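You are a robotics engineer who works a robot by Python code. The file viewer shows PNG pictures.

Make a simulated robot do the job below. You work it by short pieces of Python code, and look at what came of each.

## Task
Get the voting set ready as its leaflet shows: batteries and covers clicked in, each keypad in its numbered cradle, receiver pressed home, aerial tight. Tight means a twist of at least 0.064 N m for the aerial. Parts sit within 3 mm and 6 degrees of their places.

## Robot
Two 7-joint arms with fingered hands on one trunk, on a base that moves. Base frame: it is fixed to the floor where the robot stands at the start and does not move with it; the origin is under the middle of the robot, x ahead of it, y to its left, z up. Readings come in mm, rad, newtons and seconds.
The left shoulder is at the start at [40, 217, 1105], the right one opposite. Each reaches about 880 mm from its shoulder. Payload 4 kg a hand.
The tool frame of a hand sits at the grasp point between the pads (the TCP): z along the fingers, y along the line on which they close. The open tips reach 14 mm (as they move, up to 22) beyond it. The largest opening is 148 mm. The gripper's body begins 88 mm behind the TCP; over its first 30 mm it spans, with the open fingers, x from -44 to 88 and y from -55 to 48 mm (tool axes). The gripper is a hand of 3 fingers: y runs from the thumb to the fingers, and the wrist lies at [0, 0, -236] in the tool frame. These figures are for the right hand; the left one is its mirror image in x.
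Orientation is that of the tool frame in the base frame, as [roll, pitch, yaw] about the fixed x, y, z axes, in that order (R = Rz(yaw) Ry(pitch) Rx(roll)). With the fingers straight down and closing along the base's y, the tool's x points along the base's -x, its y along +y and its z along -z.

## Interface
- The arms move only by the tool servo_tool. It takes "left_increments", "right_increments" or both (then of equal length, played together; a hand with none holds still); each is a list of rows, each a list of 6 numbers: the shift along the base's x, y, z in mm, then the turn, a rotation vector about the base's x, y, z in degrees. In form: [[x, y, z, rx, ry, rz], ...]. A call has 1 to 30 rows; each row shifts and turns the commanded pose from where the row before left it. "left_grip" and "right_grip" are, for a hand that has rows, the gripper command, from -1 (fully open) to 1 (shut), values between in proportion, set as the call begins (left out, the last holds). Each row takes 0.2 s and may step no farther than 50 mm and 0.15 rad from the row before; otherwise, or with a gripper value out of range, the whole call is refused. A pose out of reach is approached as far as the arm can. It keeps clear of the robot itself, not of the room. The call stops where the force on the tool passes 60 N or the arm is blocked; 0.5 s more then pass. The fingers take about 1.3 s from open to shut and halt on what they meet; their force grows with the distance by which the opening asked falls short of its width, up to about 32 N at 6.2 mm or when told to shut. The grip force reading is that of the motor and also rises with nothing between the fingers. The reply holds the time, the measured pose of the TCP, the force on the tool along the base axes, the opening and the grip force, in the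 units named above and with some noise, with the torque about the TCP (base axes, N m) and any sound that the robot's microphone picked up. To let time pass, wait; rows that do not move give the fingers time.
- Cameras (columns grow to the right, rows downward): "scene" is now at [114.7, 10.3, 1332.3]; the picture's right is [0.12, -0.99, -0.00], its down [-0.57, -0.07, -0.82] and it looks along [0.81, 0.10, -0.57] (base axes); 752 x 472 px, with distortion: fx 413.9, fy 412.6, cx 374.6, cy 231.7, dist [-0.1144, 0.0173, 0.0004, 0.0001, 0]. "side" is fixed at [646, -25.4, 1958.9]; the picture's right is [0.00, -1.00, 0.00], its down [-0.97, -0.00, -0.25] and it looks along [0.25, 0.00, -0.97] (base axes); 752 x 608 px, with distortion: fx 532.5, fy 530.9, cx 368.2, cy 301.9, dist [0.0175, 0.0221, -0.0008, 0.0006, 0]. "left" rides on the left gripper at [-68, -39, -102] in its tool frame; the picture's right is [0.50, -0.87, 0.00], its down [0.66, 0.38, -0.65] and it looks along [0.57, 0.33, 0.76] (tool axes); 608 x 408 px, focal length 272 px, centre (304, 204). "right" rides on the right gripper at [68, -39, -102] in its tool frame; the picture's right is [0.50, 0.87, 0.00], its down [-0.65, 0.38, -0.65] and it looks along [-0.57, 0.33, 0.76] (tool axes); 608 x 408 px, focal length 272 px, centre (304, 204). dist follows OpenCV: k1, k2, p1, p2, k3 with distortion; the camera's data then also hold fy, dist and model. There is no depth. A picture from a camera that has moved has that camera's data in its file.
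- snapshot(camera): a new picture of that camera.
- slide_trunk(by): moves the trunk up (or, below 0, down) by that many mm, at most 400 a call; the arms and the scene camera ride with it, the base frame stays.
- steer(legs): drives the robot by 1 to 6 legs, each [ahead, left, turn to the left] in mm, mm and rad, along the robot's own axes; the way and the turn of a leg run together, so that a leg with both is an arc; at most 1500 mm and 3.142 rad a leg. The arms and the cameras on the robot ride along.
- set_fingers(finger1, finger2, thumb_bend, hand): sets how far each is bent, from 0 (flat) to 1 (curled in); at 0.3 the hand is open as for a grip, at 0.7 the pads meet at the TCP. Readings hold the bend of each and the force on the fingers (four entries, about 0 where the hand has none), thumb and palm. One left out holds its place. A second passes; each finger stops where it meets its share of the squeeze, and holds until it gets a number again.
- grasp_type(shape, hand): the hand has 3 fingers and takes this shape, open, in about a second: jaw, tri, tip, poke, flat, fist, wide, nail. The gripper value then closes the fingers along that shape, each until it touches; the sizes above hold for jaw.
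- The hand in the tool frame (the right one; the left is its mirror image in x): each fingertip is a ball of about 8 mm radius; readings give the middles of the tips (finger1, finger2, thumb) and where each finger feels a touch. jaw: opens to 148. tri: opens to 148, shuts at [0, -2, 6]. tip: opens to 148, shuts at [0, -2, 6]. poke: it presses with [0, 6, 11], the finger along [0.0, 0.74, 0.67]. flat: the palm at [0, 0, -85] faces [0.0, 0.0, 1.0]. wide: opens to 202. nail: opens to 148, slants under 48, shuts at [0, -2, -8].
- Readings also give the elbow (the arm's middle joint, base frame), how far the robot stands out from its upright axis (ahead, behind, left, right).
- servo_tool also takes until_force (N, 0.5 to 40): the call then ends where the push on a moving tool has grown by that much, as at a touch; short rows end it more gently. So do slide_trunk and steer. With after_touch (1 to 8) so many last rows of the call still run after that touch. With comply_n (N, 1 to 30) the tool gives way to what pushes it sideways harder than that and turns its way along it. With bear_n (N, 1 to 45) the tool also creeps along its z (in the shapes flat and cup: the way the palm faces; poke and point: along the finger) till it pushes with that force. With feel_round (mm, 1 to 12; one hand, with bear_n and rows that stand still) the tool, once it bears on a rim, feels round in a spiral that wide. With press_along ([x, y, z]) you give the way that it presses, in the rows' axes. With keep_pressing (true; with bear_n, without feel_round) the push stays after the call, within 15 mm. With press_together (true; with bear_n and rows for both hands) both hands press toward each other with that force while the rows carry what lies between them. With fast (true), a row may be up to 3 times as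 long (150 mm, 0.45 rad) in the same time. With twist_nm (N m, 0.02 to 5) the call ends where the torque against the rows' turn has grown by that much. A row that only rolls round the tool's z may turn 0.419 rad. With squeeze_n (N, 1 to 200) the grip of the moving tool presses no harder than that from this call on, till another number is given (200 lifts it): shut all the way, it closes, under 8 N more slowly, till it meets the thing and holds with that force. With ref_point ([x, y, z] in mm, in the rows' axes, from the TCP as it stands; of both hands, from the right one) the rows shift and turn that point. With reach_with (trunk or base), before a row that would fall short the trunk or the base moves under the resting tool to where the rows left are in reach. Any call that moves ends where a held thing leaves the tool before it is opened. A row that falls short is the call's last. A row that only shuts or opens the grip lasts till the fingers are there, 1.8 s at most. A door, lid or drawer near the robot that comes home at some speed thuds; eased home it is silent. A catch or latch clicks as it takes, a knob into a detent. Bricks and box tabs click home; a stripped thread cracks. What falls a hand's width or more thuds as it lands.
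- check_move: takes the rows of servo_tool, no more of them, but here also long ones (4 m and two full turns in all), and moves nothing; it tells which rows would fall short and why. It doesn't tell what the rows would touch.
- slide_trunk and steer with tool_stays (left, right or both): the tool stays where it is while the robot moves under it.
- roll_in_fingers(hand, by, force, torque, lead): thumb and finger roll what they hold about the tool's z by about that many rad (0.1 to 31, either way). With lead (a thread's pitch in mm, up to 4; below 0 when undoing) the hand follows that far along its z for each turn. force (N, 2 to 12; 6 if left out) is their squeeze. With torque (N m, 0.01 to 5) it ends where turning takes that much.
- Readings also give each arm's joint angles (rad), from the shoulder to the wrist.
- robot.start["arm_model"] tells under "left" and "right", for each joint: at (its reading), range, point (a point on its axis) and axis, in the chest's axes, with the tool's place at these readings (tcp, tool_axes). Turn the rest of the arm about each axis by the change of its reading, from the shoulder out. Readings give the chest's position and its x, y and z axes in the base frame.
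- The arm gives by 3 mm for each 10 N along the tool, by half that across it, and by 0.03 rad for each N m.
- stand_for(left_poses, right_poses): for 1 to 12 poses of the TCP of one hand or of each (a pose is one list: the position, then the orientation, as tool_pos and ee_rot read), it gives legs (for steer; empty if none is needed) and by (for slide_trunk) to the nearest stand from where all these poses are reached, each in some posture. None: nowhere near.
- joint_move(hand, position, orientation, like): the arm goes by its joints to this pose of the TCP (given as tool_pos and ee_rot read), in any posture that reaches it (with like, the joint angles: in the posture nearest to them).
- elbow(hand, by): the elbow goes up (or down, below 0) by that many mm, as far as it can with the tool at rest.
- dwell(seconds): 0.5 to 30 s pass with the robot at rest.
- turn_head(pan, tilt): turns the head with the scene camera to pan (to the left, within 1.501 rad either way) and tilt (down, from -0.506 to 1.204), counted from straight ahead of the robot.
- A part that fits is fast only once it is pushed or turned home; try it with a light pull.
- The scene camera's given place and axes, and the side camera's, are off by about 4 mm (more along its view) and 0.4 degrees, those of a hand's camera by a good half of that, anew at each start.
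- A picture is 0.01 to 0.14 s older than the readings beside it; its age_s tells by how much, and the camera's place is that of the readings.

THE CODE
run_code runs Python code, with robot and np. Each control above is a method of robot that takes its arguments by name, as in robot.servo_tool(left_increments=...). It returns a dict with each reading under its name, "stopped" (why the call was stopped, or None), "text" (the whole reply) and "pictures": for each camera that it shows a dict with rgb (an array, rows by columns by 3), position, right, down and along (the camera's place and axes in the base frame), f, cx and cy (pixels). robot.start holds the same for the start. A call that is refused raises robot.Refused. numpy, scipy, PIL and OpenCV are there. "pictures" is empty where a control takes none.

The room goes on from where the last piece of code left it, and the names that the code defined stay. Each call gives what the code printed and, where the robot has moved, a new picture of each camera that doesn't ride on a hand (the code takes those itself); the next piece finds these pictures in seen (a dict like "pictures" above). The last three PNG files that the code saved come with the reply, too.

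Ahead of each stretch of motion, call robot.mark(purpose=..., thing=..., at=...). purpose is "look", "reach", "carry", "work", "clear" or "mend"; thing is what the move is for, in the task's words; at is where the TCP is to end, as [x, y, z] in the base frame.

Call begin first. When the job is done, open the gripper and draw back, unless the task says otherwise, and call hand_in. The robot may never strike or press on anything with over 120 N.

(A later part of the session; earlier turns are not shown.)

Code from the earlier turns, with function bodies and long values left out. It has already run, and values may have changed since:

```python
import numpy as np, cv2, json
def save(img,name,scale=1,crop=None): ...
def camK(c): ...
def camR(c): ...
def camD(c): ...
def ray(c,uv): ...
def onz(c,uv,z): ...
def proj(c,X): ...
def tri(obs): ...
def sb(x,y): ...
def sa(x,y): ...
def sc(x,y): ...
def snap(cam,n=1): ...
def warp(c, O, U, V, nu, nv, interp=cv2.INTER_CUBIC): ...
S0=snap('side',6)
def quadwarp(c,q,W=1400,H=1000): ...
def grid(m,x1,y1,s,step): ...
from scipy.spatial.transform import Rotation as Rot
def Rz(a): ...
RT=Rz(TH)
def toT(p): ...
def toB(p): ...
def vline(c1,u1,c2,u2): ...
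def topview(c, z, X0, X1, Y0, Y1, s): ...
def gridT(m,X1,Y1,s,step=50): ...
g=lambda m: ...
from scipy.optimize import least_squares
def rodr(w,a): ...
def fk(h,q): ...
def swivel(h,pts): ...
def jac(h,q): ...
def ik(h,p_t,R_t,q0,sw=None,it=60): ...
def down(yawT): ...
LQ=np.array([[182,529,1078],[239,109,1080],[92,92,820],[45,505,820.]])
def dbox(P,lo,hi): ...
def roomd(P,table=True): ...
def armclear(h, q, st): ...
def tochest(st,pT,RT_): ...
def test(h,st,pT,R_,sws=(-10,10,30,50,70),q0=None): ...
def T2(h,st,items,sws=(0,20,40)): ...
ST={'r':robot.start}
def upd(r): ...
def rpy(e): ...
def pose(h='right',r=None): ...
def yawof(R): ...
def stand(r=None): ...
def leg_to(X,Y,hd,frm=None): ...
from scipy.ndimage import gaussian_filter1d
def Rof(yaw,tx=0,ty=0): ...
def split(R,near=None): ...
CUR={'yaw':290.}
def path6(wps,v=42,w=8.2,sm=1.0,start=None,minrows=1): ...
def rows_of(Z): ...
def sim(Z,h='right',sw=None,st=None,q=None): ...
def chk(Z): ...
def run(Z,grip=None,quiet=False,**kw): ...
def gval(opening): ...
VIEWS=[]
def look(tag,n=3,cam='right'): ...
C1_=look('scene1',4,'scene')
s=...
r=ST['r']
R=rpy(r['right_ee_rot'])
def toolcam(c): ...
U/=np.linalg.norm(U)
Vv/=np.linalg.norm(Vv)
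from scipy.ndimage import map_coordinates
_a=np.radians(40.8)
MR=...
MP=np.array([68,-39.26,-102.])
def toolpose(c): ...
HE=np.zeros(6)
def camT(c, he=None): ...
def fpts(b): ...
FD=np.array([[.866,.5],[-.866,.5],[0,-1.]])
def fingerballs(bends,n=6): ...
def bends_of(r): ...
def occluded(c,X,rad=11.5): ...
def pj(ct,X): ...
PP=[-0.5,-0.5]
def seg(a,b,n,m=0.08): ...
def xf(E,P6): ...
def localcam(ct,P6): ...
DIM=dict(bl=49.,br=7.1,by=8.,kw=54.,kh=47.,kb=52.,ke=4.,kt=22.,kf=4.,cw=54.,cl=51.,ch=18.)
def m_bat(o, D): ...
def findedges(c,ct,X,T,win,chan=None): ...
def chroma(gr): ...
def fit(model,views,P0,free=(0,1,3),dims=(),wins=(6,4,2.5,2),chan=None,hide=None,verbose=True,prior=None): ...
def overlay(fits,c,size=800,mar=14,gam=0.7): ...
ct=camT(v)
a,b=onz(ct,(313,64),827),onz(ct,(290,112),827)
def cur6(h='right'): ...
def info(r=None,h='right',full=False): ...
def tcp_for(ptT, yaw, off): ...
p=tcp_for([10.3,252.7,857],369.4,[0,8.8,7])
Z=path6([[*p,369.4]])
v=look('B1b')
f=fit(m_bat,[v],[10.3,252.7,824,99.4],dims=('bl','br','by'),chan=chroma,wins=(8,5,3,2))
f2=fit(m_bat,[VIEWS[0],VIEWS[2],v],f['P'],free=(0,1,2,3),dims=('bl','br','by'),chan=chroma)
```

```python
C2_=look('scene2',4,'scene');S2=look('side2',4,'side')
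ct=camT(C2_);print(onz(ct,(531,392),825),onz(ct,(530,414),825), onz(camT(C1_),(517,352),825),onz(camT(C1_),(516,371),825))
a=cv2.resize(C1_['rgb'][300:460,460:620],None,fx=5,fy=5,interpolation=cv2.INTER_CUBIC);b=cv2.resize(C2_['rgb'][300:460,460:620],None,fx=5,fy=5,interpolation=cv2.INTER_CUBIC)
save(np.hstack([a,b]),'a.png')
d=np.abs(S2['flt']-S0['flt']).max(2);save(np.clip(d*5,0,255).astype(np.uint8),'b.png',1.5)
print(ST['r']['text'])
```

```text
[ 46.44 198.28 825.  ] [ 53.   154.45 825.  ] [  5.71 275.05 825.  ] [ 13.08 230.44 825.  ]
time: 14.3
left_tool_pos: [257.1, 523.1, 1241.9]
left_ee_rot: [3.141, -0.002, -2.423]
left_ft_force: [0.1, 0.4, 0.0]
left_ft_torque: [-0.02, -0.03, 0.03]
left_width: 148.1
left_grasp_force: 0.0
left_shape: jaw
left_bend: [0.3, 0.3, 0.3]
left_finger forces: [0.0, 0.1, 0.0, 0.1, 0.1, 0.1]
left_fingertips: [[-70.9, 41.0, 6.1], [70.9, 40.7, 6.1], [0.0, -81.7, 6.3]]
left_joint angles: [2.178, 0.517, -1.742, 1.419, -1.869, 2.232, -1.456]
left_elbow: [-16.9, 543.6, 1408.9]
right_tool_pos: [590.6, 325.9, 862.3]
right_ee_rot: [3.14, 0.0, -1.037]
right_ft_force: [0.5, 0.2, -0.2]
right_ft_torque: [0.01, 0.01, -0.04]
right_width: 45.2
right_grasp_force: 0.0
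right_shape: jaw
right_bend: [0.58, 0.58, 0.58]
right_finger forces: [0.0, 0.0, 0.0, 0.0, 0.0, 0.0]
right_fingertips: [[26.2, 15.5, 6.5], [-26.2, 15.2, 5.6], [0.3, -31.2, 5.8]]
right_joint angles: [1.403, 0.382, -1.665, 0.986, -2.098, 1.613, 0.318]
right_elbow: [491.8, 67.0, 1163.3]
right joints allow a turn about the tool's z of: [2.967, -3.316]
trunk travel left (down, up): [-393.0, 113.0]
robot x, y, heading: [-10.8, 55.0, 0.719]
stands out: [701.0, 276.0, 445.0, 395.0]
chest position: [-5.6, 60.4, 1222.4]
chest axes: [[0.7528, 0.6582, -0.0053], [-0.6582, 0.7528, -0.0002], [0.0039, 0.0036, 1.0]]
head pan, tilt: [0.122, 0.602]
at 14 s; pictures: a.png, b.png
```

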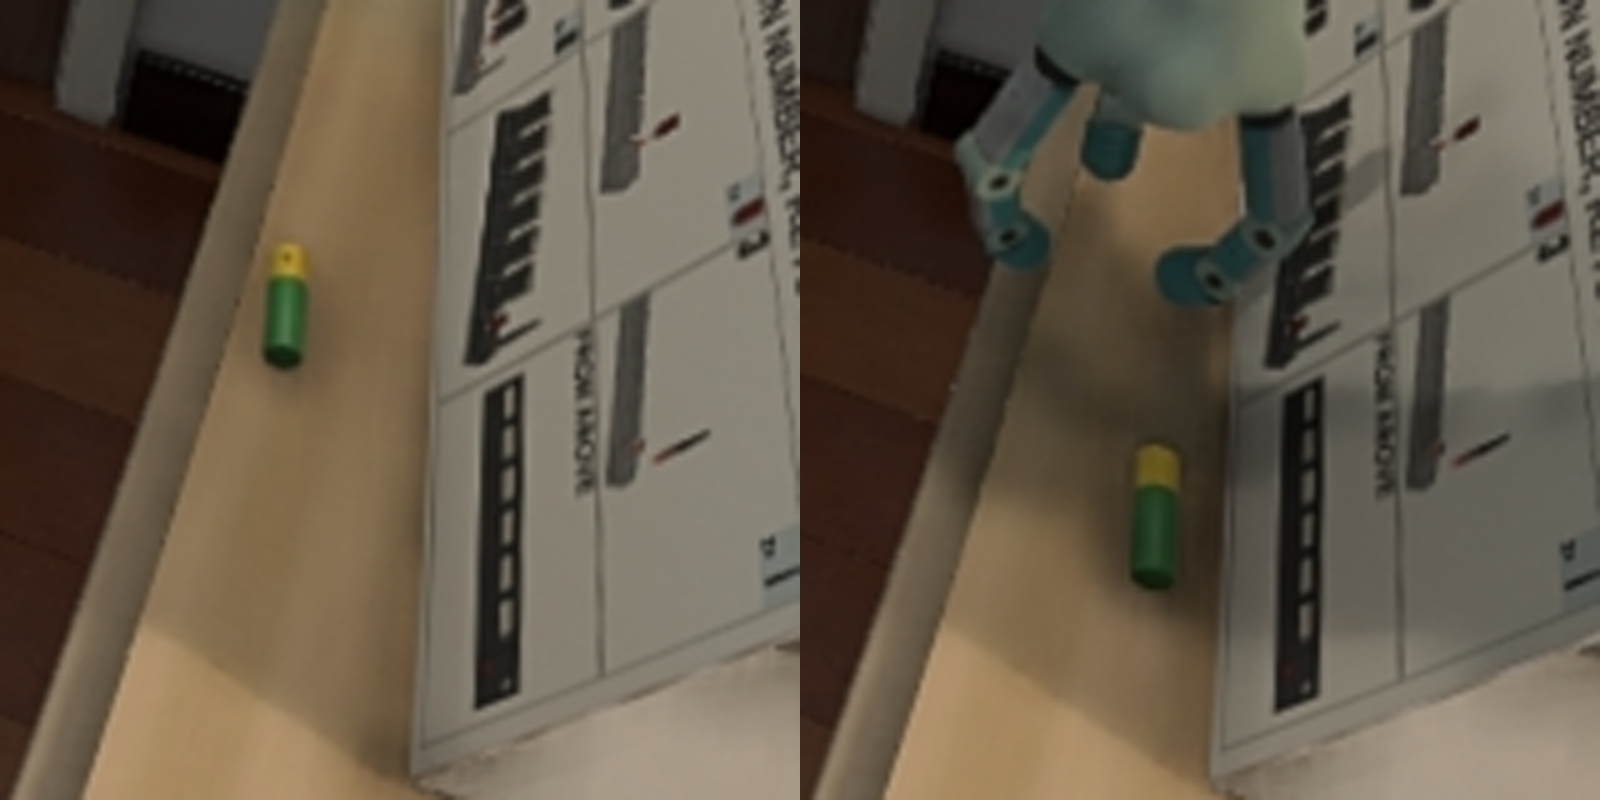

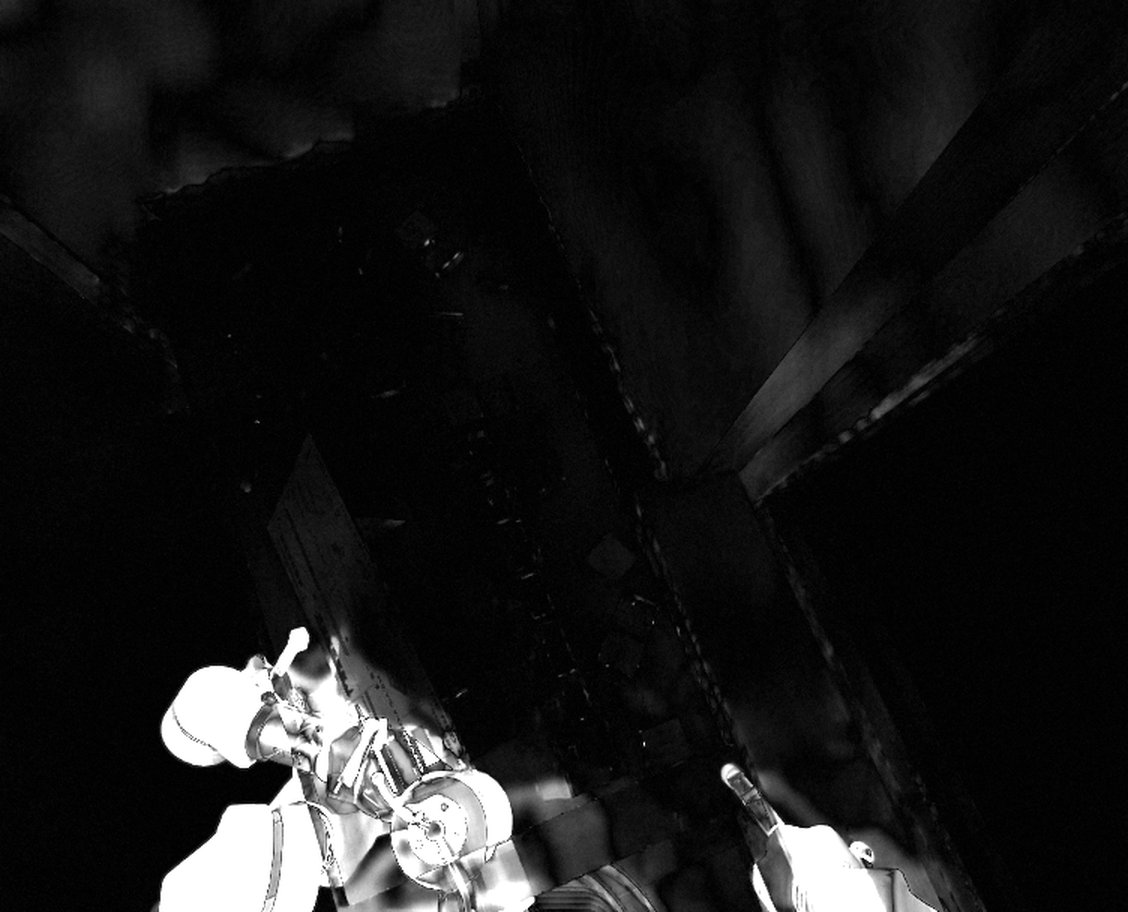

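```python
def warpT(c,O,U,V,nu,nv,he=None):
    ct=camT(c,he);cc,rr=np.meshgrid(np.arange(nu),np.arange(nv));X=(np.array(O,float)+cc[...,None]*np.array(U)+rr[...,None]*np.array(V)).reshape(-1,3)
    uv=pj(ct,X);dep=(X-ct['position'])@ct['along'];H,W=c['rgb'].shape[:2]
    im=cv2.remap(c['flt'].astype(np.float32),uv[:,0].reshape(nv,nu).astype(np.float32),uv[:,1].reshape(nv,nu).astype(np.float32),cv2.INTER_CUBIC)
    ok=((dep>10)&(uv[:,0]>2)&(uv[:,0]<W-3)&(uv[:,1]>2)&(uv[:,1]<H-3)).reshape(nv,nu)
    if 'dist' not in c:
        Xs=X.reshape(nv,nu,3)[::6,::6];oc=occluded(c,Xs.reshape(-1,3),13).reshape(Xs.shape[:2])
        ok&=cv2.resize(oc.astype(np.float32),(nu,nv))<0.01;ok&=~(((uv[:,1]>335)&(np.abs(uv[:,0]-304)<260)).reshape(nv,nu))
    return im,ok
def matchplane(vs,O,U,V,nu,nv,hp=14,sr=14,blur=1.2,ref=0,nmax=150):
    Wd=[warpT(c,O,U,V,nu,nv) for c in vs];G=[cv2.GaussianBlur(w[0].mean(2),(0,0),blur) for w in Wd]
    er=[cv2.erode(w[1].astype(np.uint8),np.ones((2*hp+5,)*2,np.uint8),borderValue=0) for w in Wd]
    pts=cv2.goodFeaturesToTrack(G[ref],nmax,0.03,hp,mask=er[ref],blockSize=hp).reshape(-1,2).astype(int);tracks=[]
    X3=lambda u,v_:np.array(O)+u*np.array(U)+v_*np.array(V)
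    for u,v_ in pts:
        if min(u,v_,nu-u-1,nv-v_-1)<hp+sr+1:continue
        tr=[(vs[ref],pj(camT(vs[ref]),X3(u,v_)[None])[0])];tp=G[ref][v_-hp:v_+hp+1,u-hp:u+hp+1]
        for k,c in enumerate(vs):
            if k==ref or not er[k][v_,u]:continue
            m=cv2.matchTemplate(G[k][v_-hp-sr:v_+hp+sr+1,u-hp-sr:u+hp+sr+1],tp,cv2.TM_CCOEFF_NORMED);j,i=np.unravel_index(m.argmax(),m.shape)
            if m[j,i]<0.88 or min(i,j)==0 or max(i,j)==2*sr:continue
            di=.5*(m[j,i-1]-m[j,i+1])/(m[j,i-1]-2*m[j,i]+m[j,i+1]);dj=.5*(m[j-1,i]-m[j+1,i])/(m[j-1,i]-2*m[j,i]+m[j+1,i])
            tr.append((c,pj(camT(c),X3(u+i+di-sr,v_+j+dj-sr)[None])[0]))
        if len(tr)>1:tracks.append((X3(u,v_),tr))
    return tracks
hv=[c for c in VIEWS if 'dist' not in c];print([c['tag'] for c in hv])
O=LQ[0]+U*100
tr=matchplane([hv[1],hv[0],hv[2]],O,U*0.4,Vv*0.4,850,780,blur=1.5)+matchplane([hv[2],hv[0]],O,U*0.4,Vv*0.4,850,780,blur=2)
print(len(tr),[sum(c is h_ for _,t in tr for c,_ in t) for h_ in hv])
N=np.cross(U,Vv);N*=np.sign(N[0])
def rayT(ct,uv):
    d=np.r_[(uv[0]-ct['cx']-PP[0])/ct['f'],(uv[1]-ct['cy']-PP[1])/ct['f'],1]@camR(ct);return d/np.linalg.norm(d)
def planeres(pl,he,tracks):
    n=N+U*pl[1]+Vv*pl[2];o=LQ.mean(0)+N*pl[0];cts={id(c):camT(c,he) for c in hv};out=[]
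    for X,t in tracks:
        c0=cts[id(t[0][0])];d=rayT(c0,t[0][1]);Y=c0['position']+d*((o-c0['position'])@n)/(d@n)
        for c,uv in t[1:]:out.append(pj(cts[id(c)],Y[None])[0]-uv)
    return np.concatenate(out)
SIG=np.array([2,2,2,.25,.25,.25])
s=least_squares(lambda x:np.r_[planeres(x[:3],x[3:],tr)/0.3,x[3:]/SIG*3],np.zeros(9),loss='cauchy',f_scale=2,x_scale=[1,.01,.01,1,1,1,.2,.2,.2])
print(s.x[:3].round(4).tolist(),s.x[3:],np.median(np.abs(planeres(s.x[:3],s.x[3:],tr))),np.median(np.abs(planeres(s.x[:3],np.zeros(6),tr))))
LN=N+U*s.x[1]+Vv*s.x[2];LN/=np.linalg.norm(LN);LO=LQ.mean(0)+N*s.x[0];print(LN.round(4).tolist(),LO)
HE=s.x[3:].copy()
f2=fit(m_bat,hv[:2],[10.3,252.7,824,99.4],free=(0,1,2,3),dims=('bl','br','by'),chan=chroma)
for Y in(176,253):print(Y,[round(LO[0]-(LN[1]*(Y-LO[1])+LN[2]*(z-LO[2]))/LN[0],1) for z in(820,875,923)])
```

```text
['a0', 'B1a', 'B1b']
0 [0, 0, 0]
Traceback (most recent call last):
  File "code17", line 41, in <module>
    s=least_squares(lambda x:np.r_[planeres(x[:3],x[3:],tr)/0.3,x[3:]/SIG*3],np.zeros(9),loss='cauchy',f_scale=2,x_scale=[1,.01,.01,1,1,1,.2,.2,.2])
  File "code17", line 41, in <lambda>
    s=least_squares(lambda x:np.r_[planeres(x[:3],x[3:],tr)/0.3,x[3:]/SIG*3],np.zeros(9),loss='cauchy',f_scale=2,x_scale=[1,.01,.01,1,1,1,.2,.2,.2])
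                                   ~~~~~~~~^^^^^^^^^^^^^^^^
  File "code17", line 39, in planeres
    return np.concatenate(out)
           ~~~~~~~~~~~~~~^^^^^
ValueError: need at least one array to concatenate
at 14 s; pictures: none, as the robot has not moved
```

```python
Wd=[warpT(c,O,U*0.4,Vv*0.4,850,780) for c in hv]
save(np.hstack([np.clip(w[0]*(0.4+0.6*w[1][...,None]),0,255).astype(np.uint8) for w in Wd]),'a.png',0.7)
```

```text
at 14 s; pictures: a.png
```

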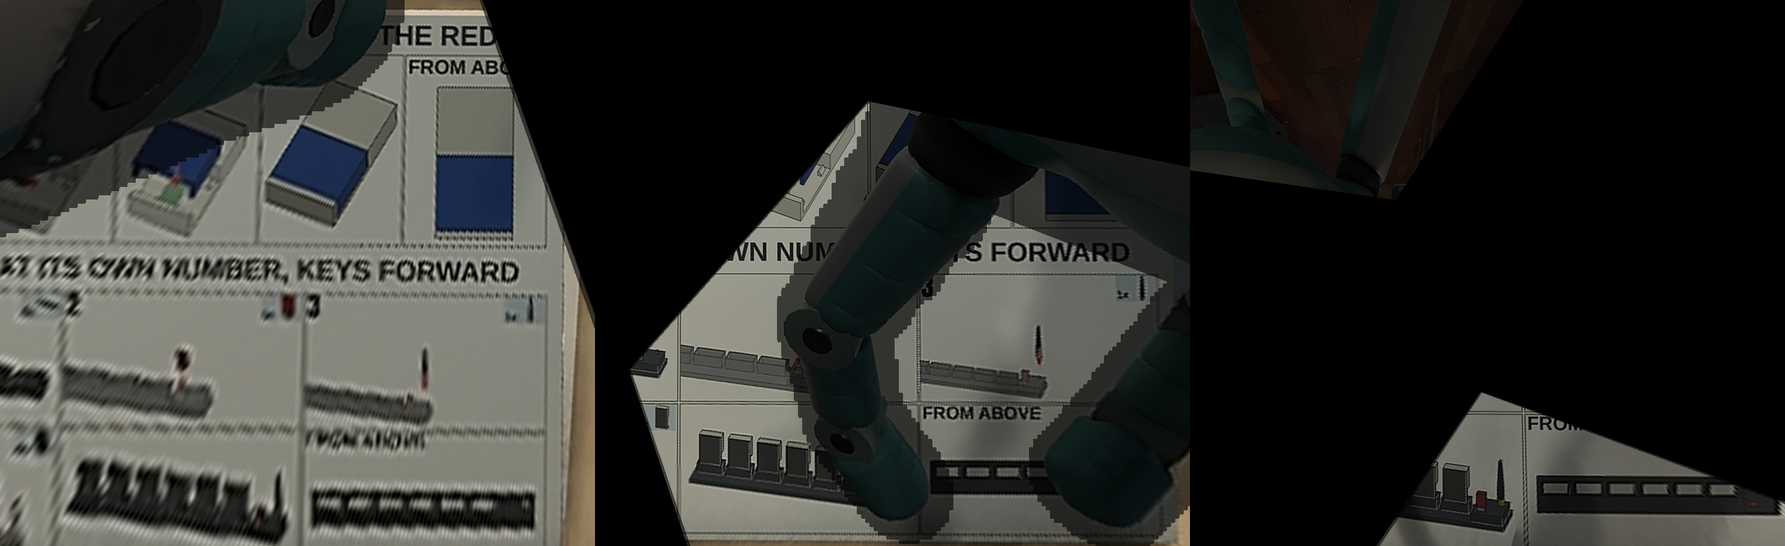

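```python
def backp(k,x,y):
    X=O+U*0.4*((x-595*k)/0.7)+Vv*0.4*(y/0.7);return pj(camT(hv[k]),X[None])[0]
man=[[(1,(920,403)),(0,(303,430)),(2,(1524,412))],[(1,(933,460)),(0,(313,489)),(2,(1538,476))],[(1,(1039,326)),(0,(424,347))],[(1,(1126,252)),(0,(516,272))],[(1,(690,481)),(0,(65,510))]]
trm=[(None,[(hv[k],backp(k,*xy)) for k,xy in t]) for t in man]
s=least_squares(lambda x:planeres(x,np.zeros(6),trm),np.zeros(3),x_scale=[1,.01,.01]);print(s.x,s.fun)
def setplane(x):
    global LN,LO,LU,LV,LTL
    LN=N+U*x[1]+Vv*x[2];LN/=np.linalg.norm(LN);LO=LQ.mean(0)+N*x[0];LU=U-LN*(U@LN);LU/=np.linalg.norm(LU);LV=Vv-LN*(Vv@LN);LV/=np.linalg.norm(LV);LTL=O-LN*((O-LO)@LN)
setplane(s.x);x=np.r_[s.x,np.zeros(6)]
for it in range(2):
    tr=matchplane([hv[1],hv[0],hv[2]],LTL,LU*0.4,LV*0.4,850,820,blur=2.0)+matchplane([hv[2],hv[0]],LTL,LU*0.4,LV*0.4,850,820,blur=2.5)
    print(len(tr),[sum(c is h_ for _,t in tr for c,_ in t) for h_ in hv])
    s=least_squares(lambda x:np.r_[planeres(x[:3],x[3:],tr)/0.3,x[3:]/SIG*2],x,loss='cauchy',f_scale=2,x_scale=[1,.01,.01,1,1,1,.2,.2,.2]);x=s.x
    print(s.x[:3].round(4).tolist(),s.x[3:],np.median(np.abs(planeres(s.x[:3],s.x[3:],tr))),np.median(np.abs(planeres(s.x[:3],np.zeros(6),tr))))
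    setplane(x[:3]);HE=x[3:].copy()
print(LN.round(4).tolist(),LO)
f2=fit(m_bat,hv[:2],[10.3,252.7,824,99.4],free=(0,1,2,3),dims=('bl','br','by'),chan=chroma)
def leafX(Y,z): return LO[0]-(LN[1]*(Y-LO[1])+LN[2]*(z-LO[2]))/LN[0]
for Y in(176,253):print(Y,[round(leafX(Y,z),1) for z in(820,875,923,1075)])
fb=fit(m_bat,[C1_],f2['P'],chan=chroma,wins=(4,3,2));fb2=fit(m_bat,[C2_],[49.7,176.4,f2['P'][2],98.5],chan=chroma,wins=(4,3,2))
```

```text
[-6.01 -0.    0.03] [ 0.03  0.55  7.67  2.49  0.39  0.35  6.67  2.92  0.85 -0.09 -0.22  0.1   0.95 -0.08]
59 [59, 42, 19]
[-2.6788, 0.0049, 0.0174] [ 1.6  -0.7  -0.01  0.08  0.03 -0.  ] 0.0648759107737078 1.6760252022790638
60 [60, 41, 20]
[-2.8125, 0.0049, 0.0177] [ 1.52 -0.65 -0.01  0.08  0.02 -0.  ] 0.07332817408949666 1.6055032917738714
[0.8588, 0.1117, -0.4999] [137.06 308.42 950.86]
fit [ 10.62 252.08 815.52  99.43   0.     0.  ] {'bl': 48.93, 'br': 6.98, 'by': 8.31} n 156 med 0.14 in 0.97
176 [np.float64(78.1), np.float64(110.1), np.float64(138.1), np.float64(226.5)]
253 [np.float64(68.1), np.float64(100.1), np.float64(128.0), np.float64(216.5)]
fit [ 11.51 251.89 815.52  98.53   0.     0.  ] {} n 72 med 0.14 in 0.72
fit [ 50.71 182.84 815.52  98.19   0.     0.  ] {} n 78 med 0.13 in 0.91
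at 14 s; pictures: none, as the robot has not moved
```

```python
LQ=np.array([[187,529,1068],[235,105,1068],[82,90,809],[34,505,809.]])
LP=np.array([(LQ[0]*(1-s)+LQ[1]*s)*(1-t)+(LQ[3]*(1-s)+LQ[2]*s)*t for s in np.linspace(0,1,30) for t in np.linspace(0,1,20)])
DIM.update(bl=49,br=7,by=8.3)
def bend(r): return float(.3+(82-r)/185)
def tcp6(pt,yaw,off,tx=0,ty=0):
    return np.r_[np.array(pt,float)-Rof(yaw,tx,ty)@np.array(off,float),yaw,tx,ty]
phi=18;ax=np.radians(98.6);tx,ty=-phi*np.cos(ax),-phi*np.sin(ax)
g6=tcp6([49.8,183,815.5],368.6,[0,8.3,6+6+32],tx,ty);print(g6)
Z=path6([g6],v=30);sim(Z)
for z in Z[::2]:
    B=fingerballs([.576]*3)@Rof(*z[3:]).T+z[:3];print(round(((LO-B)@LN).min()-10,1),round(B[:,2].min()-8,1),end=' | ')
robot.mark(purpose='reach',thing='battery',at=toB(tcp6([49.8,183,815.5],368.6,[0,8.3,12],tx,ty)[:3]).tolist())
run(Z)
v=look('B1c');f=fit(m_bat,[v],[49.8,183,815.5,98.6],chan=chroma,wins=(8,5,3,2));f2=fit(m_bat,[v],f['P'],free=(0,1,2,3),chan=chroma,wins=(3,2))
save(v['rgb'],'a.png',2);save(overlay(f,v),'b.png')
```

```text
[ 35.11 189.17 857.35 368.6    2.69 -17.8 ]
  sim sw=None: rows 6 maxerr 0.0 minclear 39 leaflet @row 0; end q [ 1.46  0.36 -1.87  1.29 -2.27  1.82  0.6 ] sw 14 q7 range 0.30..0.60
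32.2 848.0 | 30.6 845.6 | 23.8 837.6 | 21.5 835.4 | t 15.9 stop None | [ 34.15 188.6  859.43 368.8    2.87 -17.92] | F [ 0.54 -1.07  0.6 ] M [ 0.01 -0.02 -0.02] w 45.2 gf 0.1
   ff [0.1, 0.1, 0.0, 0.0, 0.1, 0.0] tips [[26.2, 15.5, 6.5], [-26.2, 15.2, 5.6], [0.3, -31.2, 5.8]] | q7 0.62 sw 14 clear (60, 'leaflet')
fit [ 49.93 181.92 815.5   99.23   0.     0.  ] {} n 41 med 0.13 in 0.93
fit [ 50.14 182.61 817.74  99.31   0.     0.  ] {} n 41 med 0.13 in 0.93
at 16 s; pictures: scene, side, a.png, b.png
```

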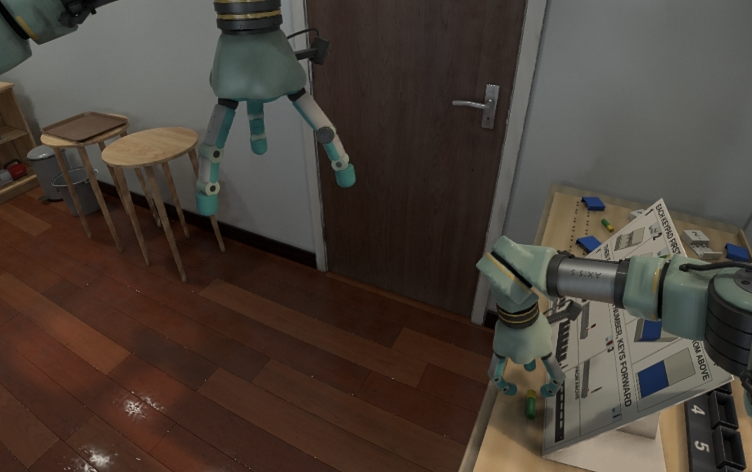

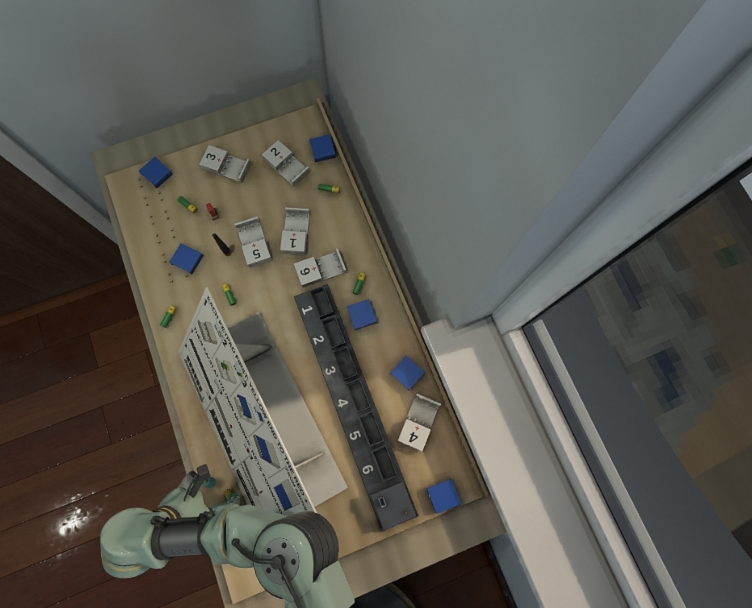

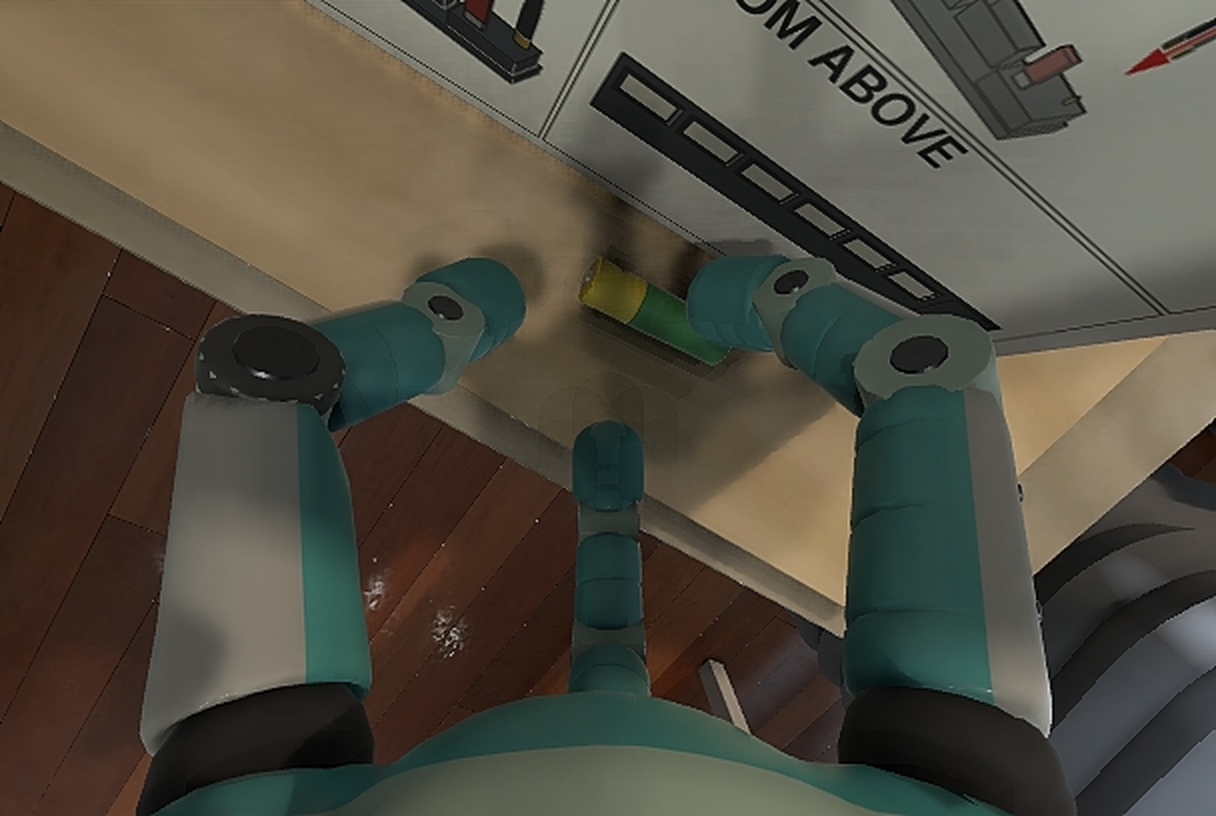

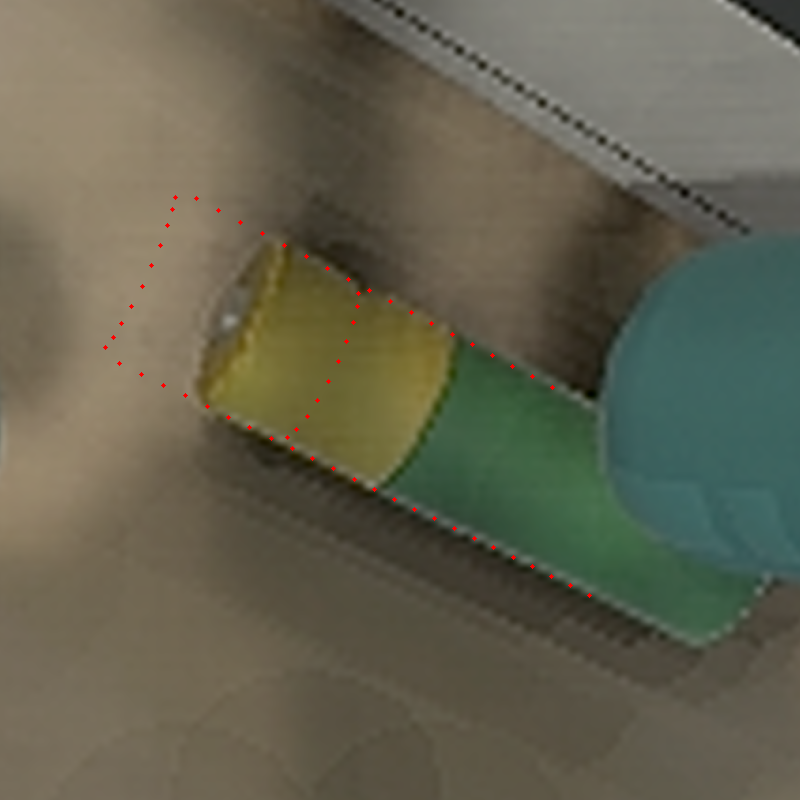

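```python
hv=[c for c in VIEWS if 'dist' not in c]
tr=matchplane([hv[1],hv[0],hv[2],hv[3]],LTL,LU*0.4,LV*0.4,850,820,blur=2.0)+matchplane([hv[3],hv[2],hv[0]],LTL,LU*0.4,LV*0.4,850,820,blur=2.0)
print(len(tr),[sum(c is h_ for _,t in tr for c,_ in t) for h_ in hv])
s=least_squares(lambda x:np.r_[planeres(x[:3],x[3:],tr)/0.3,x[3:]/SIG*2],x,loss='cauchy',f_scale=2,x_scale=[1,.01,.01,1,1,1,.2,.2,.2]);x=s.x
print(s.x[:3].round(4).tolist(),s.x[3:],np.median(np.abs(planeres(s.x[:3],s.x[3:],tr))),np.percentile(np.abs(planeres(s.x[:3],s.x[3:],tr)),90))
setplane(x[:3]);HE=x[3:].copy()
f2=fit(m_bat,hv[:2],[10.3,252.7,816,99.4],free=(0,1,2,3),dims=('bl','br','by'),chan=chroma)
def score(f):
    tot=0
    for c,(o,m,n,ok,w) in zip(f['views'],f['obs']):
        d=((pj(camT(c),xf(f['model'](o,f['D']),f['P'])[0])-m)*n).sum(1);tot+=(w*(np.abs(d)<0.7))[ok].sum()
    return tot
def fitms(model,views,P0,offs=(-8,-4,0,4,8),offs2=(0,),**kw):
    best=None;a=np.radians(P0[3])
    for d in offs:
      for e in offs2:
        P=np.array(P0,float);P[:2]+=d*np.array([np.cos(a),np.sin(a)])+e*np.array([-np.sin(a),np.cos(a)]);f=fit(model,views,P,verbose=False,**kw);sc_=score(f)
        if best is None or sc_>best[0]:best=(sc_,f)
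    kw['wins']=(2.5,2);return fit(model,views,best[1]['P'],**kw)
f=fitms(m_bat,[v],[49.9,176,f2['P'][2],99.2],chan=chroma);f3=fit(m_bat,[v],f['P'],free=(0,1,2,3),chan=chroma,wins=(3,2))
print([round(leafX(173,z),1) for z in(809,820,875)])
save(overlay(f,v),'b.png')
```

```text
65 [60, 49, 10, 26]
[-3.4785, 0.0049, 0.0172] [ 1.64 -0.74  0.66  0.06  0.01  0.02] 0.06516349024602874 0.21787222662466085
fit [ 10.6  252.12 814.76  99.41   0.     0.  ] {'bl': 48.95, 'br': 6.99, 'by': 8.31} n 156 med 0.14 in 0.97
fit [ 51.55 173.54 814.76  99.21   0.     0.  ] {} n 54 med 0.18 in 0.91
fit [ 51.81 174.25 817.14  99.33   0.     0.  ] {} n 54 med 0.11 in 0.91
[np.float64(72.6), np.float64(79.0), np.float64(111.0)]
at 16 s; pictures: b.png
```

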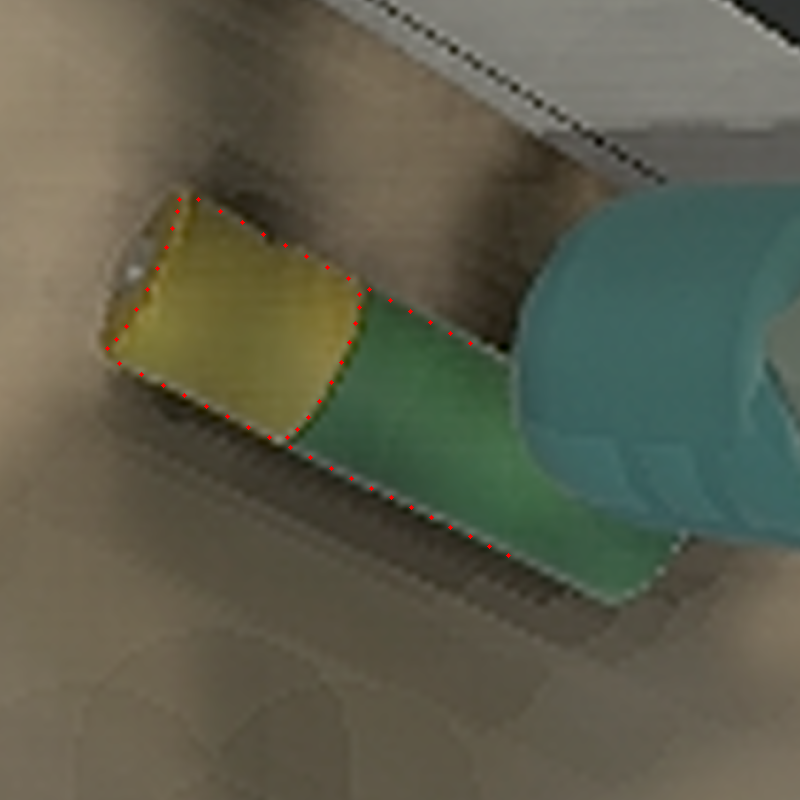

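```python
def sf(f1=None,f2=None,th=None,quiet=False):
    a={k:bend(x) for k,x in(('finger1',f1),('finger2',f2),('thumb_bend',th)) if x is not None}
    r=upd(robot.set_fingers(hand='right',**a))
    if not quiet:info()
    return r
def line(a,b,n):
    return np.linspace(np.array(a,float),np.array(b,float),n+1)
sf(22,16.5,82)
ax=np.radians(99.3);tx,ty=-phi*np.cos(ax),-phi*np.sin(ax)
Bt=[51.6,173.7,815.2]
g1=tcp6(Bt,369.3,[1.5,7.9,12+14],tx,ty);g2=tcp6(Bt,369.3,[1.5,7.9,12+3.5],tx,ty);g3=tcp6(Bt,369.3,[1.5,7.9,12],tx,ty);g3[2]-=3
print(g1,g2,g3)
Z=np.vstack([path6([g1,g2],v=12,sm=0.6),line(g2,g3,6)[1:]])
run(Z,until_force=2.0)
v=look('B1d');f=fit(m_bat,[v],f['P'],chan=chroma,wins=(4,3,2))
save(v['rgb'],'a.png',2)
```

```text
t 17.2 stop None | [ 34.06 188.67 859.09 368.8    2.78 -17.93] | F [-0.1   0.58  0.  ] M [ 0.01 -0.01 -0.04] w 74.3 gf 0.0
   ff [0.1, 0.1, 0.0, 0.0, 0.1, 0.1] tips [[18.9, 11.8, 6.3], [-15.6, 9.1, 6.4], [0.4, -75.8, 8.2]] | q7 0.62 sw 14 clear (60, 'leaflet')
   >> ['right_mean force: [0.03, -0.29, -0.03]']
[ 40.99 179.97 839.46 369.3    2.91 -17.76] [ 44.19 180.49 829.48 369.3    2.91 -17.76] [ 45.26 180.67 823.15 369.3    2.91 -17.76]
t 19.5 stop stopped in row 6 (right hand): the force on the tool changed by as much as was asked; the commanded pose now lies on the row's line, as far along as the tool got | [ 44.15 180.03 831.75 369.33   2.83 -17.97] | F [-0.02  0.22  0.1 ] M [ 0.05 -0.01  0.03] w 83.1 gf 0.2
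   ff [0.0, 0.8, 0.0, 0.0, 0.0, 0.1] tips [[18.9, 11.8, 6.3], [-15.6, 9.1, 6.4], [0.2, -83.8, 5.1]] | q7 0.66 sw 14 clear (40, 'leaflet')
   >> ['right_touch: [-, [-16.1, 4.2, 15.1], -]', "stopped in row 6 (right hand): the force on the tool changed by as much as was asked; the commanded pose now lies on the row's line, as far along as the tool got"]
fit [ 51.52 173.54 814.76  99.25   0.     0.  ] {} n 61 med 0.13 in 0.85
at 19 s; pictures: scene, side, a.png
```

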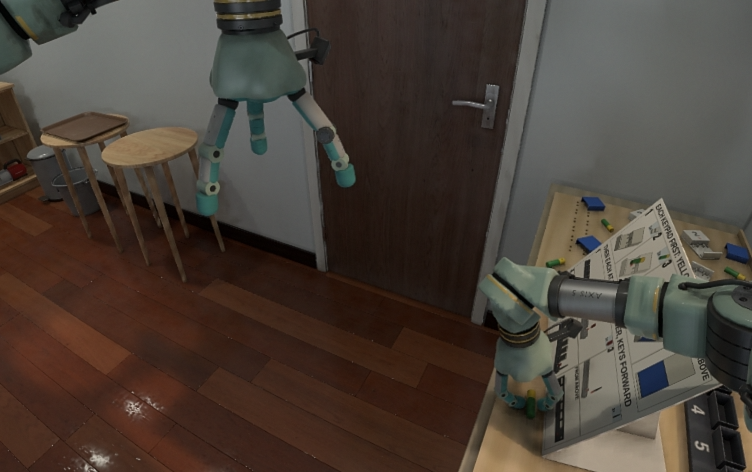

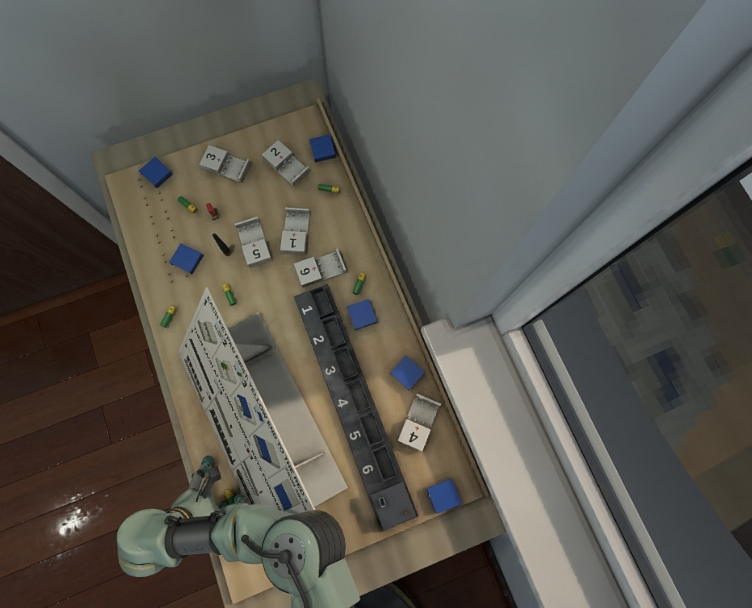

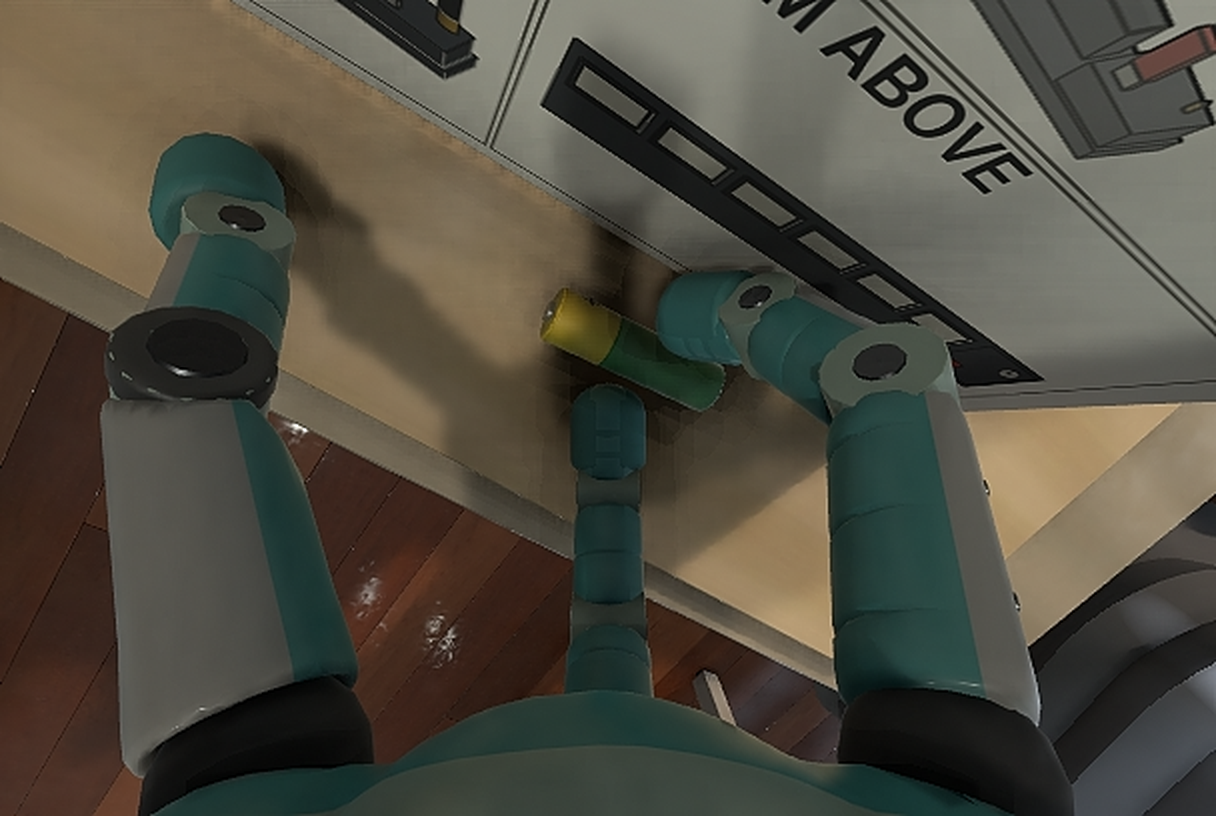

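```python
hv=[c for c in VIEWS if 'dist' not in c]
tr=matchplane([hv[1],hv[0],hv[2],hv[3],hv[4]],LTL,LU*0.4,LV*0.4,850,820,blur=2.0)+matchplane([hv[3],hv[2],hv[0],hv[4]],LTL,LU*0.4,LV*0.4,850,820,blur=2.0)
for hz in(1,-1,-3,-4.5):
    g_=lambda y:np.r_[y[3:5],hz,y[5:]]
    s=least_squares(lambda y:np.r_[planeres(y[:3],g_(y),tr)/0.3,g_(y)/SIG*2],np.r_[x[:5],x[6:]],loss='cauchy',f_scale=2,x_scale=[1,.01,.01,1,1,.2,.2,.2])
    HE=g_(s.x);print(hz,HE,round(s.cost,1));fit(m_bat,hv[:2],[10.6,252.1,815.4-hz,99.4],free=(0,1,2,3),chan=chroma,wins=(3,2));f=fit(m_bat,hv[3:5],[51,173.6,815.4-hz,99.3],free=(0,1,2,3),chan=chroma,wins=(3,2))
    if hz==-3:HEk=HE.copy();fk_=f
HE=HEk;f=fk_
def intool(f,c):
    p,R=toolpose(c);P=f['P'];Ro=Rz(np.radians(P[3]))@Rot.from_euler('xy',P[4:6],degrees=True).as_matrix();return R.T@(P[:3]-p),R.T@Ro
print(intool(f,v))
robot.mark(purpose='reach',thing='battery',at=toB(cur6()[:3]).tolist())
sf(10.5,15)
v=look('B1e');f=fit(m_bat,[v],f['P'],chan=chroma,wins=(6,4,3,2));print(intool(f,v))
save(v['rgb'],'a.png',5,(220,100,420,260))
```

```text
1 [ 1.16 -0.76  1.    0.13  0.07 -0.14] 92.5
fit [ 10.57 251.88 813.96  99.56   0.     0.  ] {} n 156 med 0.13 in 0.96
fit [ 51.69 173.88 815.49  99.47   0.     0.  ] {} n 115 med 0.12 in 0.90
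-1 [ 2.09 -0.49 -1.   -0.07  0.01  0.37] 140.6
fit [ 10.86 252.45 816.82  99.03   0.     0.  ] {} n 156 med 0.2 in 0.96
fit [ 51.29 173.63 817.4   98.92   0.     0.  ] {} n 121 med 0.14 in 0.91
-3 [ 2.99 -0.14 -3.   -0.27 -0.04  0.9 ] 199.7
fit [ 11.22 253.   819.65  98.4    0.     0.  ] {} n 156 med 0.27 in 0.91
fit [ 50.89 173.38 819.49  98.37   0.     0.  ] {} n 120 med 0.21 in 0.89
-4.5 [ 3.33 -1.01 -4.5  -0.14 -0.05  0.52] 242.4
fit [ 10.69 252.88 818.74  98.92   0.     0.  ] {} n 156 med 0.15 in 0.97
fit [ 51.   174.14 821.2   98.79   0.     0.  ] {} n 123 med 0.17 in 0.90
(array([ 1.46,  7.63, 13.41]), array([[ 0.02, -0.95,  0.31],
       [-1.  , -0.02,  0.  ],
       [ 0.  , -0.31, -0.95]]))
t 20.9 stop None | [ 43.94 180.14 831.74 369.35   2.84 -17.99] | F [-0.06  0.67  0.7 ] M [0.02 0.   0.01] w 75.1 gf 2.1
   ff [1.9, 1.6, 0.0, 0.1, 0.0, 0.0] tips [[9.4, 5.1, 4.9], [-14.8, 8.7, 4.8], [0.2, -83.8, 5.1]] | q7 0.66 sw 14 clear (40, 'leaflet')
   >> ['right_mean force: [-0.01, -0.26, 0.81]', 'right_touch: [[4.4, 6.7, 10.4], [-8.1, 8.5, 9.7], -]']
fit [ 49.16 175.98 819.49  96.16   0.     0.  ] {} n 22 med 0.48 in 0.64
(array([ 0.42,  4.93, 13.05]), array([[ 0.05, -0.95,  0.31],
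       [-1.  , -0.06,  0.  ],
       [ 0.02, -0.31, -0.95]]))
at 21 s; pictures: scene, side, a.png
```

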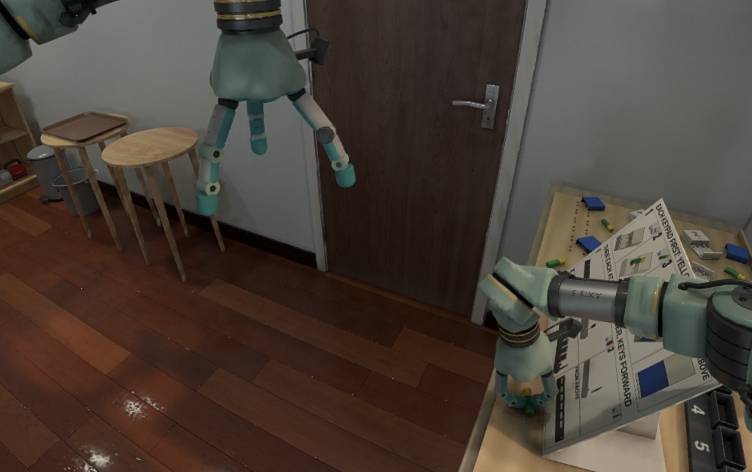

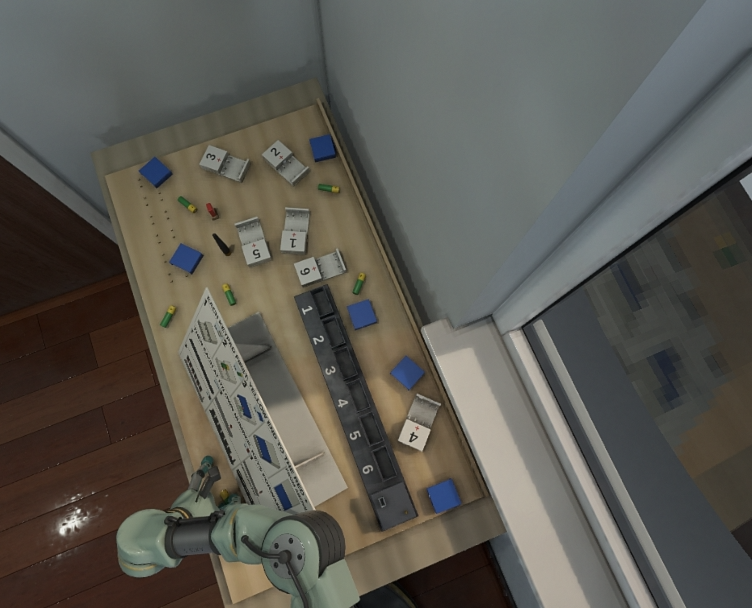

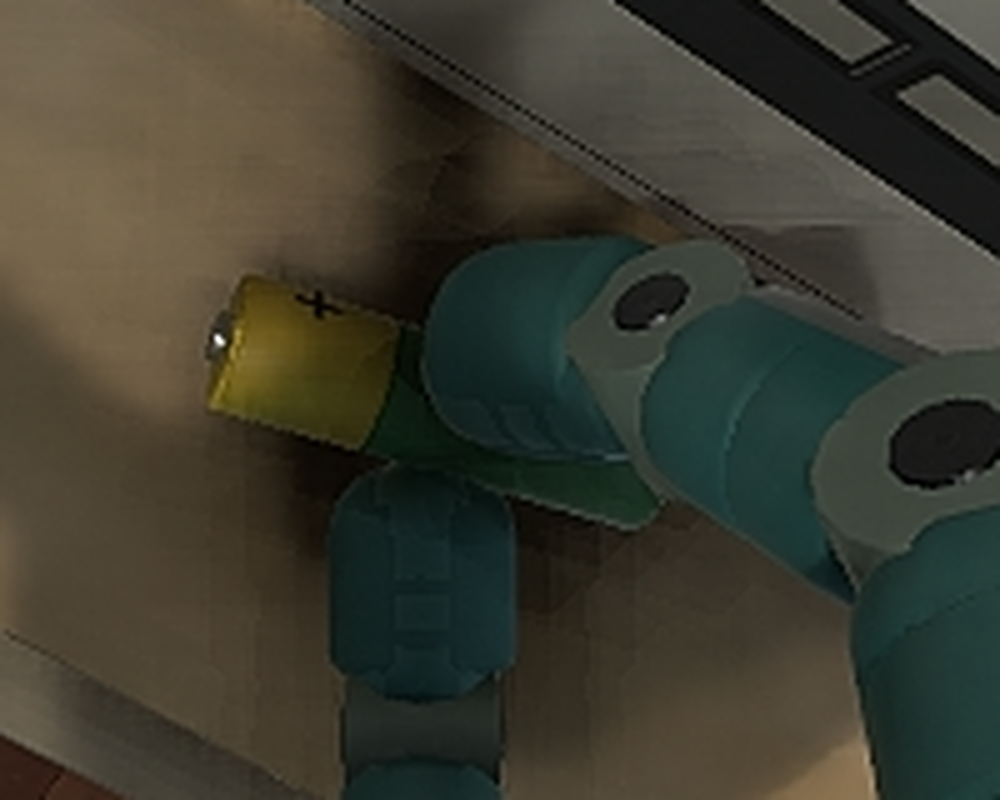

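```python
HE=np.array([2.0,-0.9,-2.0,0.05,0.02,0.0])
def fityaw(model,views,P0,yaws,**kw):
    best=None
    for y in yaws:
        P=np.array(P0,float);P[3]+=y;f=fit(model,views,P,verbose=False,**kw);sc_=score(f)
        if best is None or sc_>best[0]:best=(sc_,f)
    kw['wins']=(2.5,2);return fit(model,views,best[1]['P'],**kw)
f=fityaw(m_bat,[v],[48,173.5,818.5,99],(-18,-12,-6,6,12,18),chan=chroma);it=intool(f,v);print(it)
robot.mark(purpose='mend',thing='battery',at=toB([26,181,833]).tolist())
off=it[0];c6=cur6();B0=f['P'][:3]
Z=np.array([tcp6(B0+np.array([-24*s_,0,0.5*np.sin(np.pi*s_)]),c6[3],off,c6[4]*(1-u_),c6[5]*(1-u_)) for s_,u_ in zip([0,.08,.27,.5,.73,.92,1,1],[0,.03,.15,.35,.6,.82,.96,1])]);Z[0]=c6
for z in Z:
    B=fingerballs(bends_of(ST['r']))@Rof(*z[3:]).T+z[:3];print(round(((LO-B)@LN).min()-10,1),round(B[:,2].min()-8,1),end=' | ')
run(Z)
v=look('B1f');f=fityaw(m_bat,[v],[B0[0]-24,B0[1],818.5,f['P'][3]],(-8,-4,0,4,8),chan=chroma);print(intool(f,v))
save(v['rgb'],'a.png',5,(220,100,420,260));save(overlay(f,v),'b.png')
```

```text
fit [ 46.42 175.76 818.5  107.29   0.     0.  ] {} n 46 med 0.11 in 0.93
(array([-2.49,  4.7 , 13.13]), array([[-0.13, -0.94,  0.31],
       [-0.99,  0.14,  0.  ],
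       [-0.05, -0.31, -0.95]]))
14.4 813.4 | 16.0 813.7 | 19.2 814.4 | 21.9 815.4 | 23.9 816.4 | 25.4 817.0 | 25.6 817.5 | 25.2 817.6 | t 22.6 stop None | [ 24.15 181.57 831.92 369.43   0.33   0.19] | F [-0.56 -0.32  0.3 ] M [-0.02 -0.02  0.04] w 78.3 gf 1.6
   ff [1.7, 1.4, 0.1, 0.0, 0.0, 0.0] tips [[12.5, 6.9, 4.1], [-10.4, 10.1, 5.1], [0.2, -83.8, 5.1]] | q7 0.66 sw 4 clear (8, 'leaflet')
   >> ['right_touch: [[7.1, 8.4, 11.1], [-5.2, 10.2, 8.8], -]']
fit [ 26.48 175.28 818.5  100.74   0.     0.  ] {} n 43 med 0.16 in 0.95
(array([ 1.3 ,  6.67, 13.38]), array([[-0.02, -1.  , -0.  ],
       [-1.  ,  0.02, -0.01],
       [ 0.01,  0.  , -1.  ]]))
at 23 s; pictures: scene, side, a.png, b.png
```

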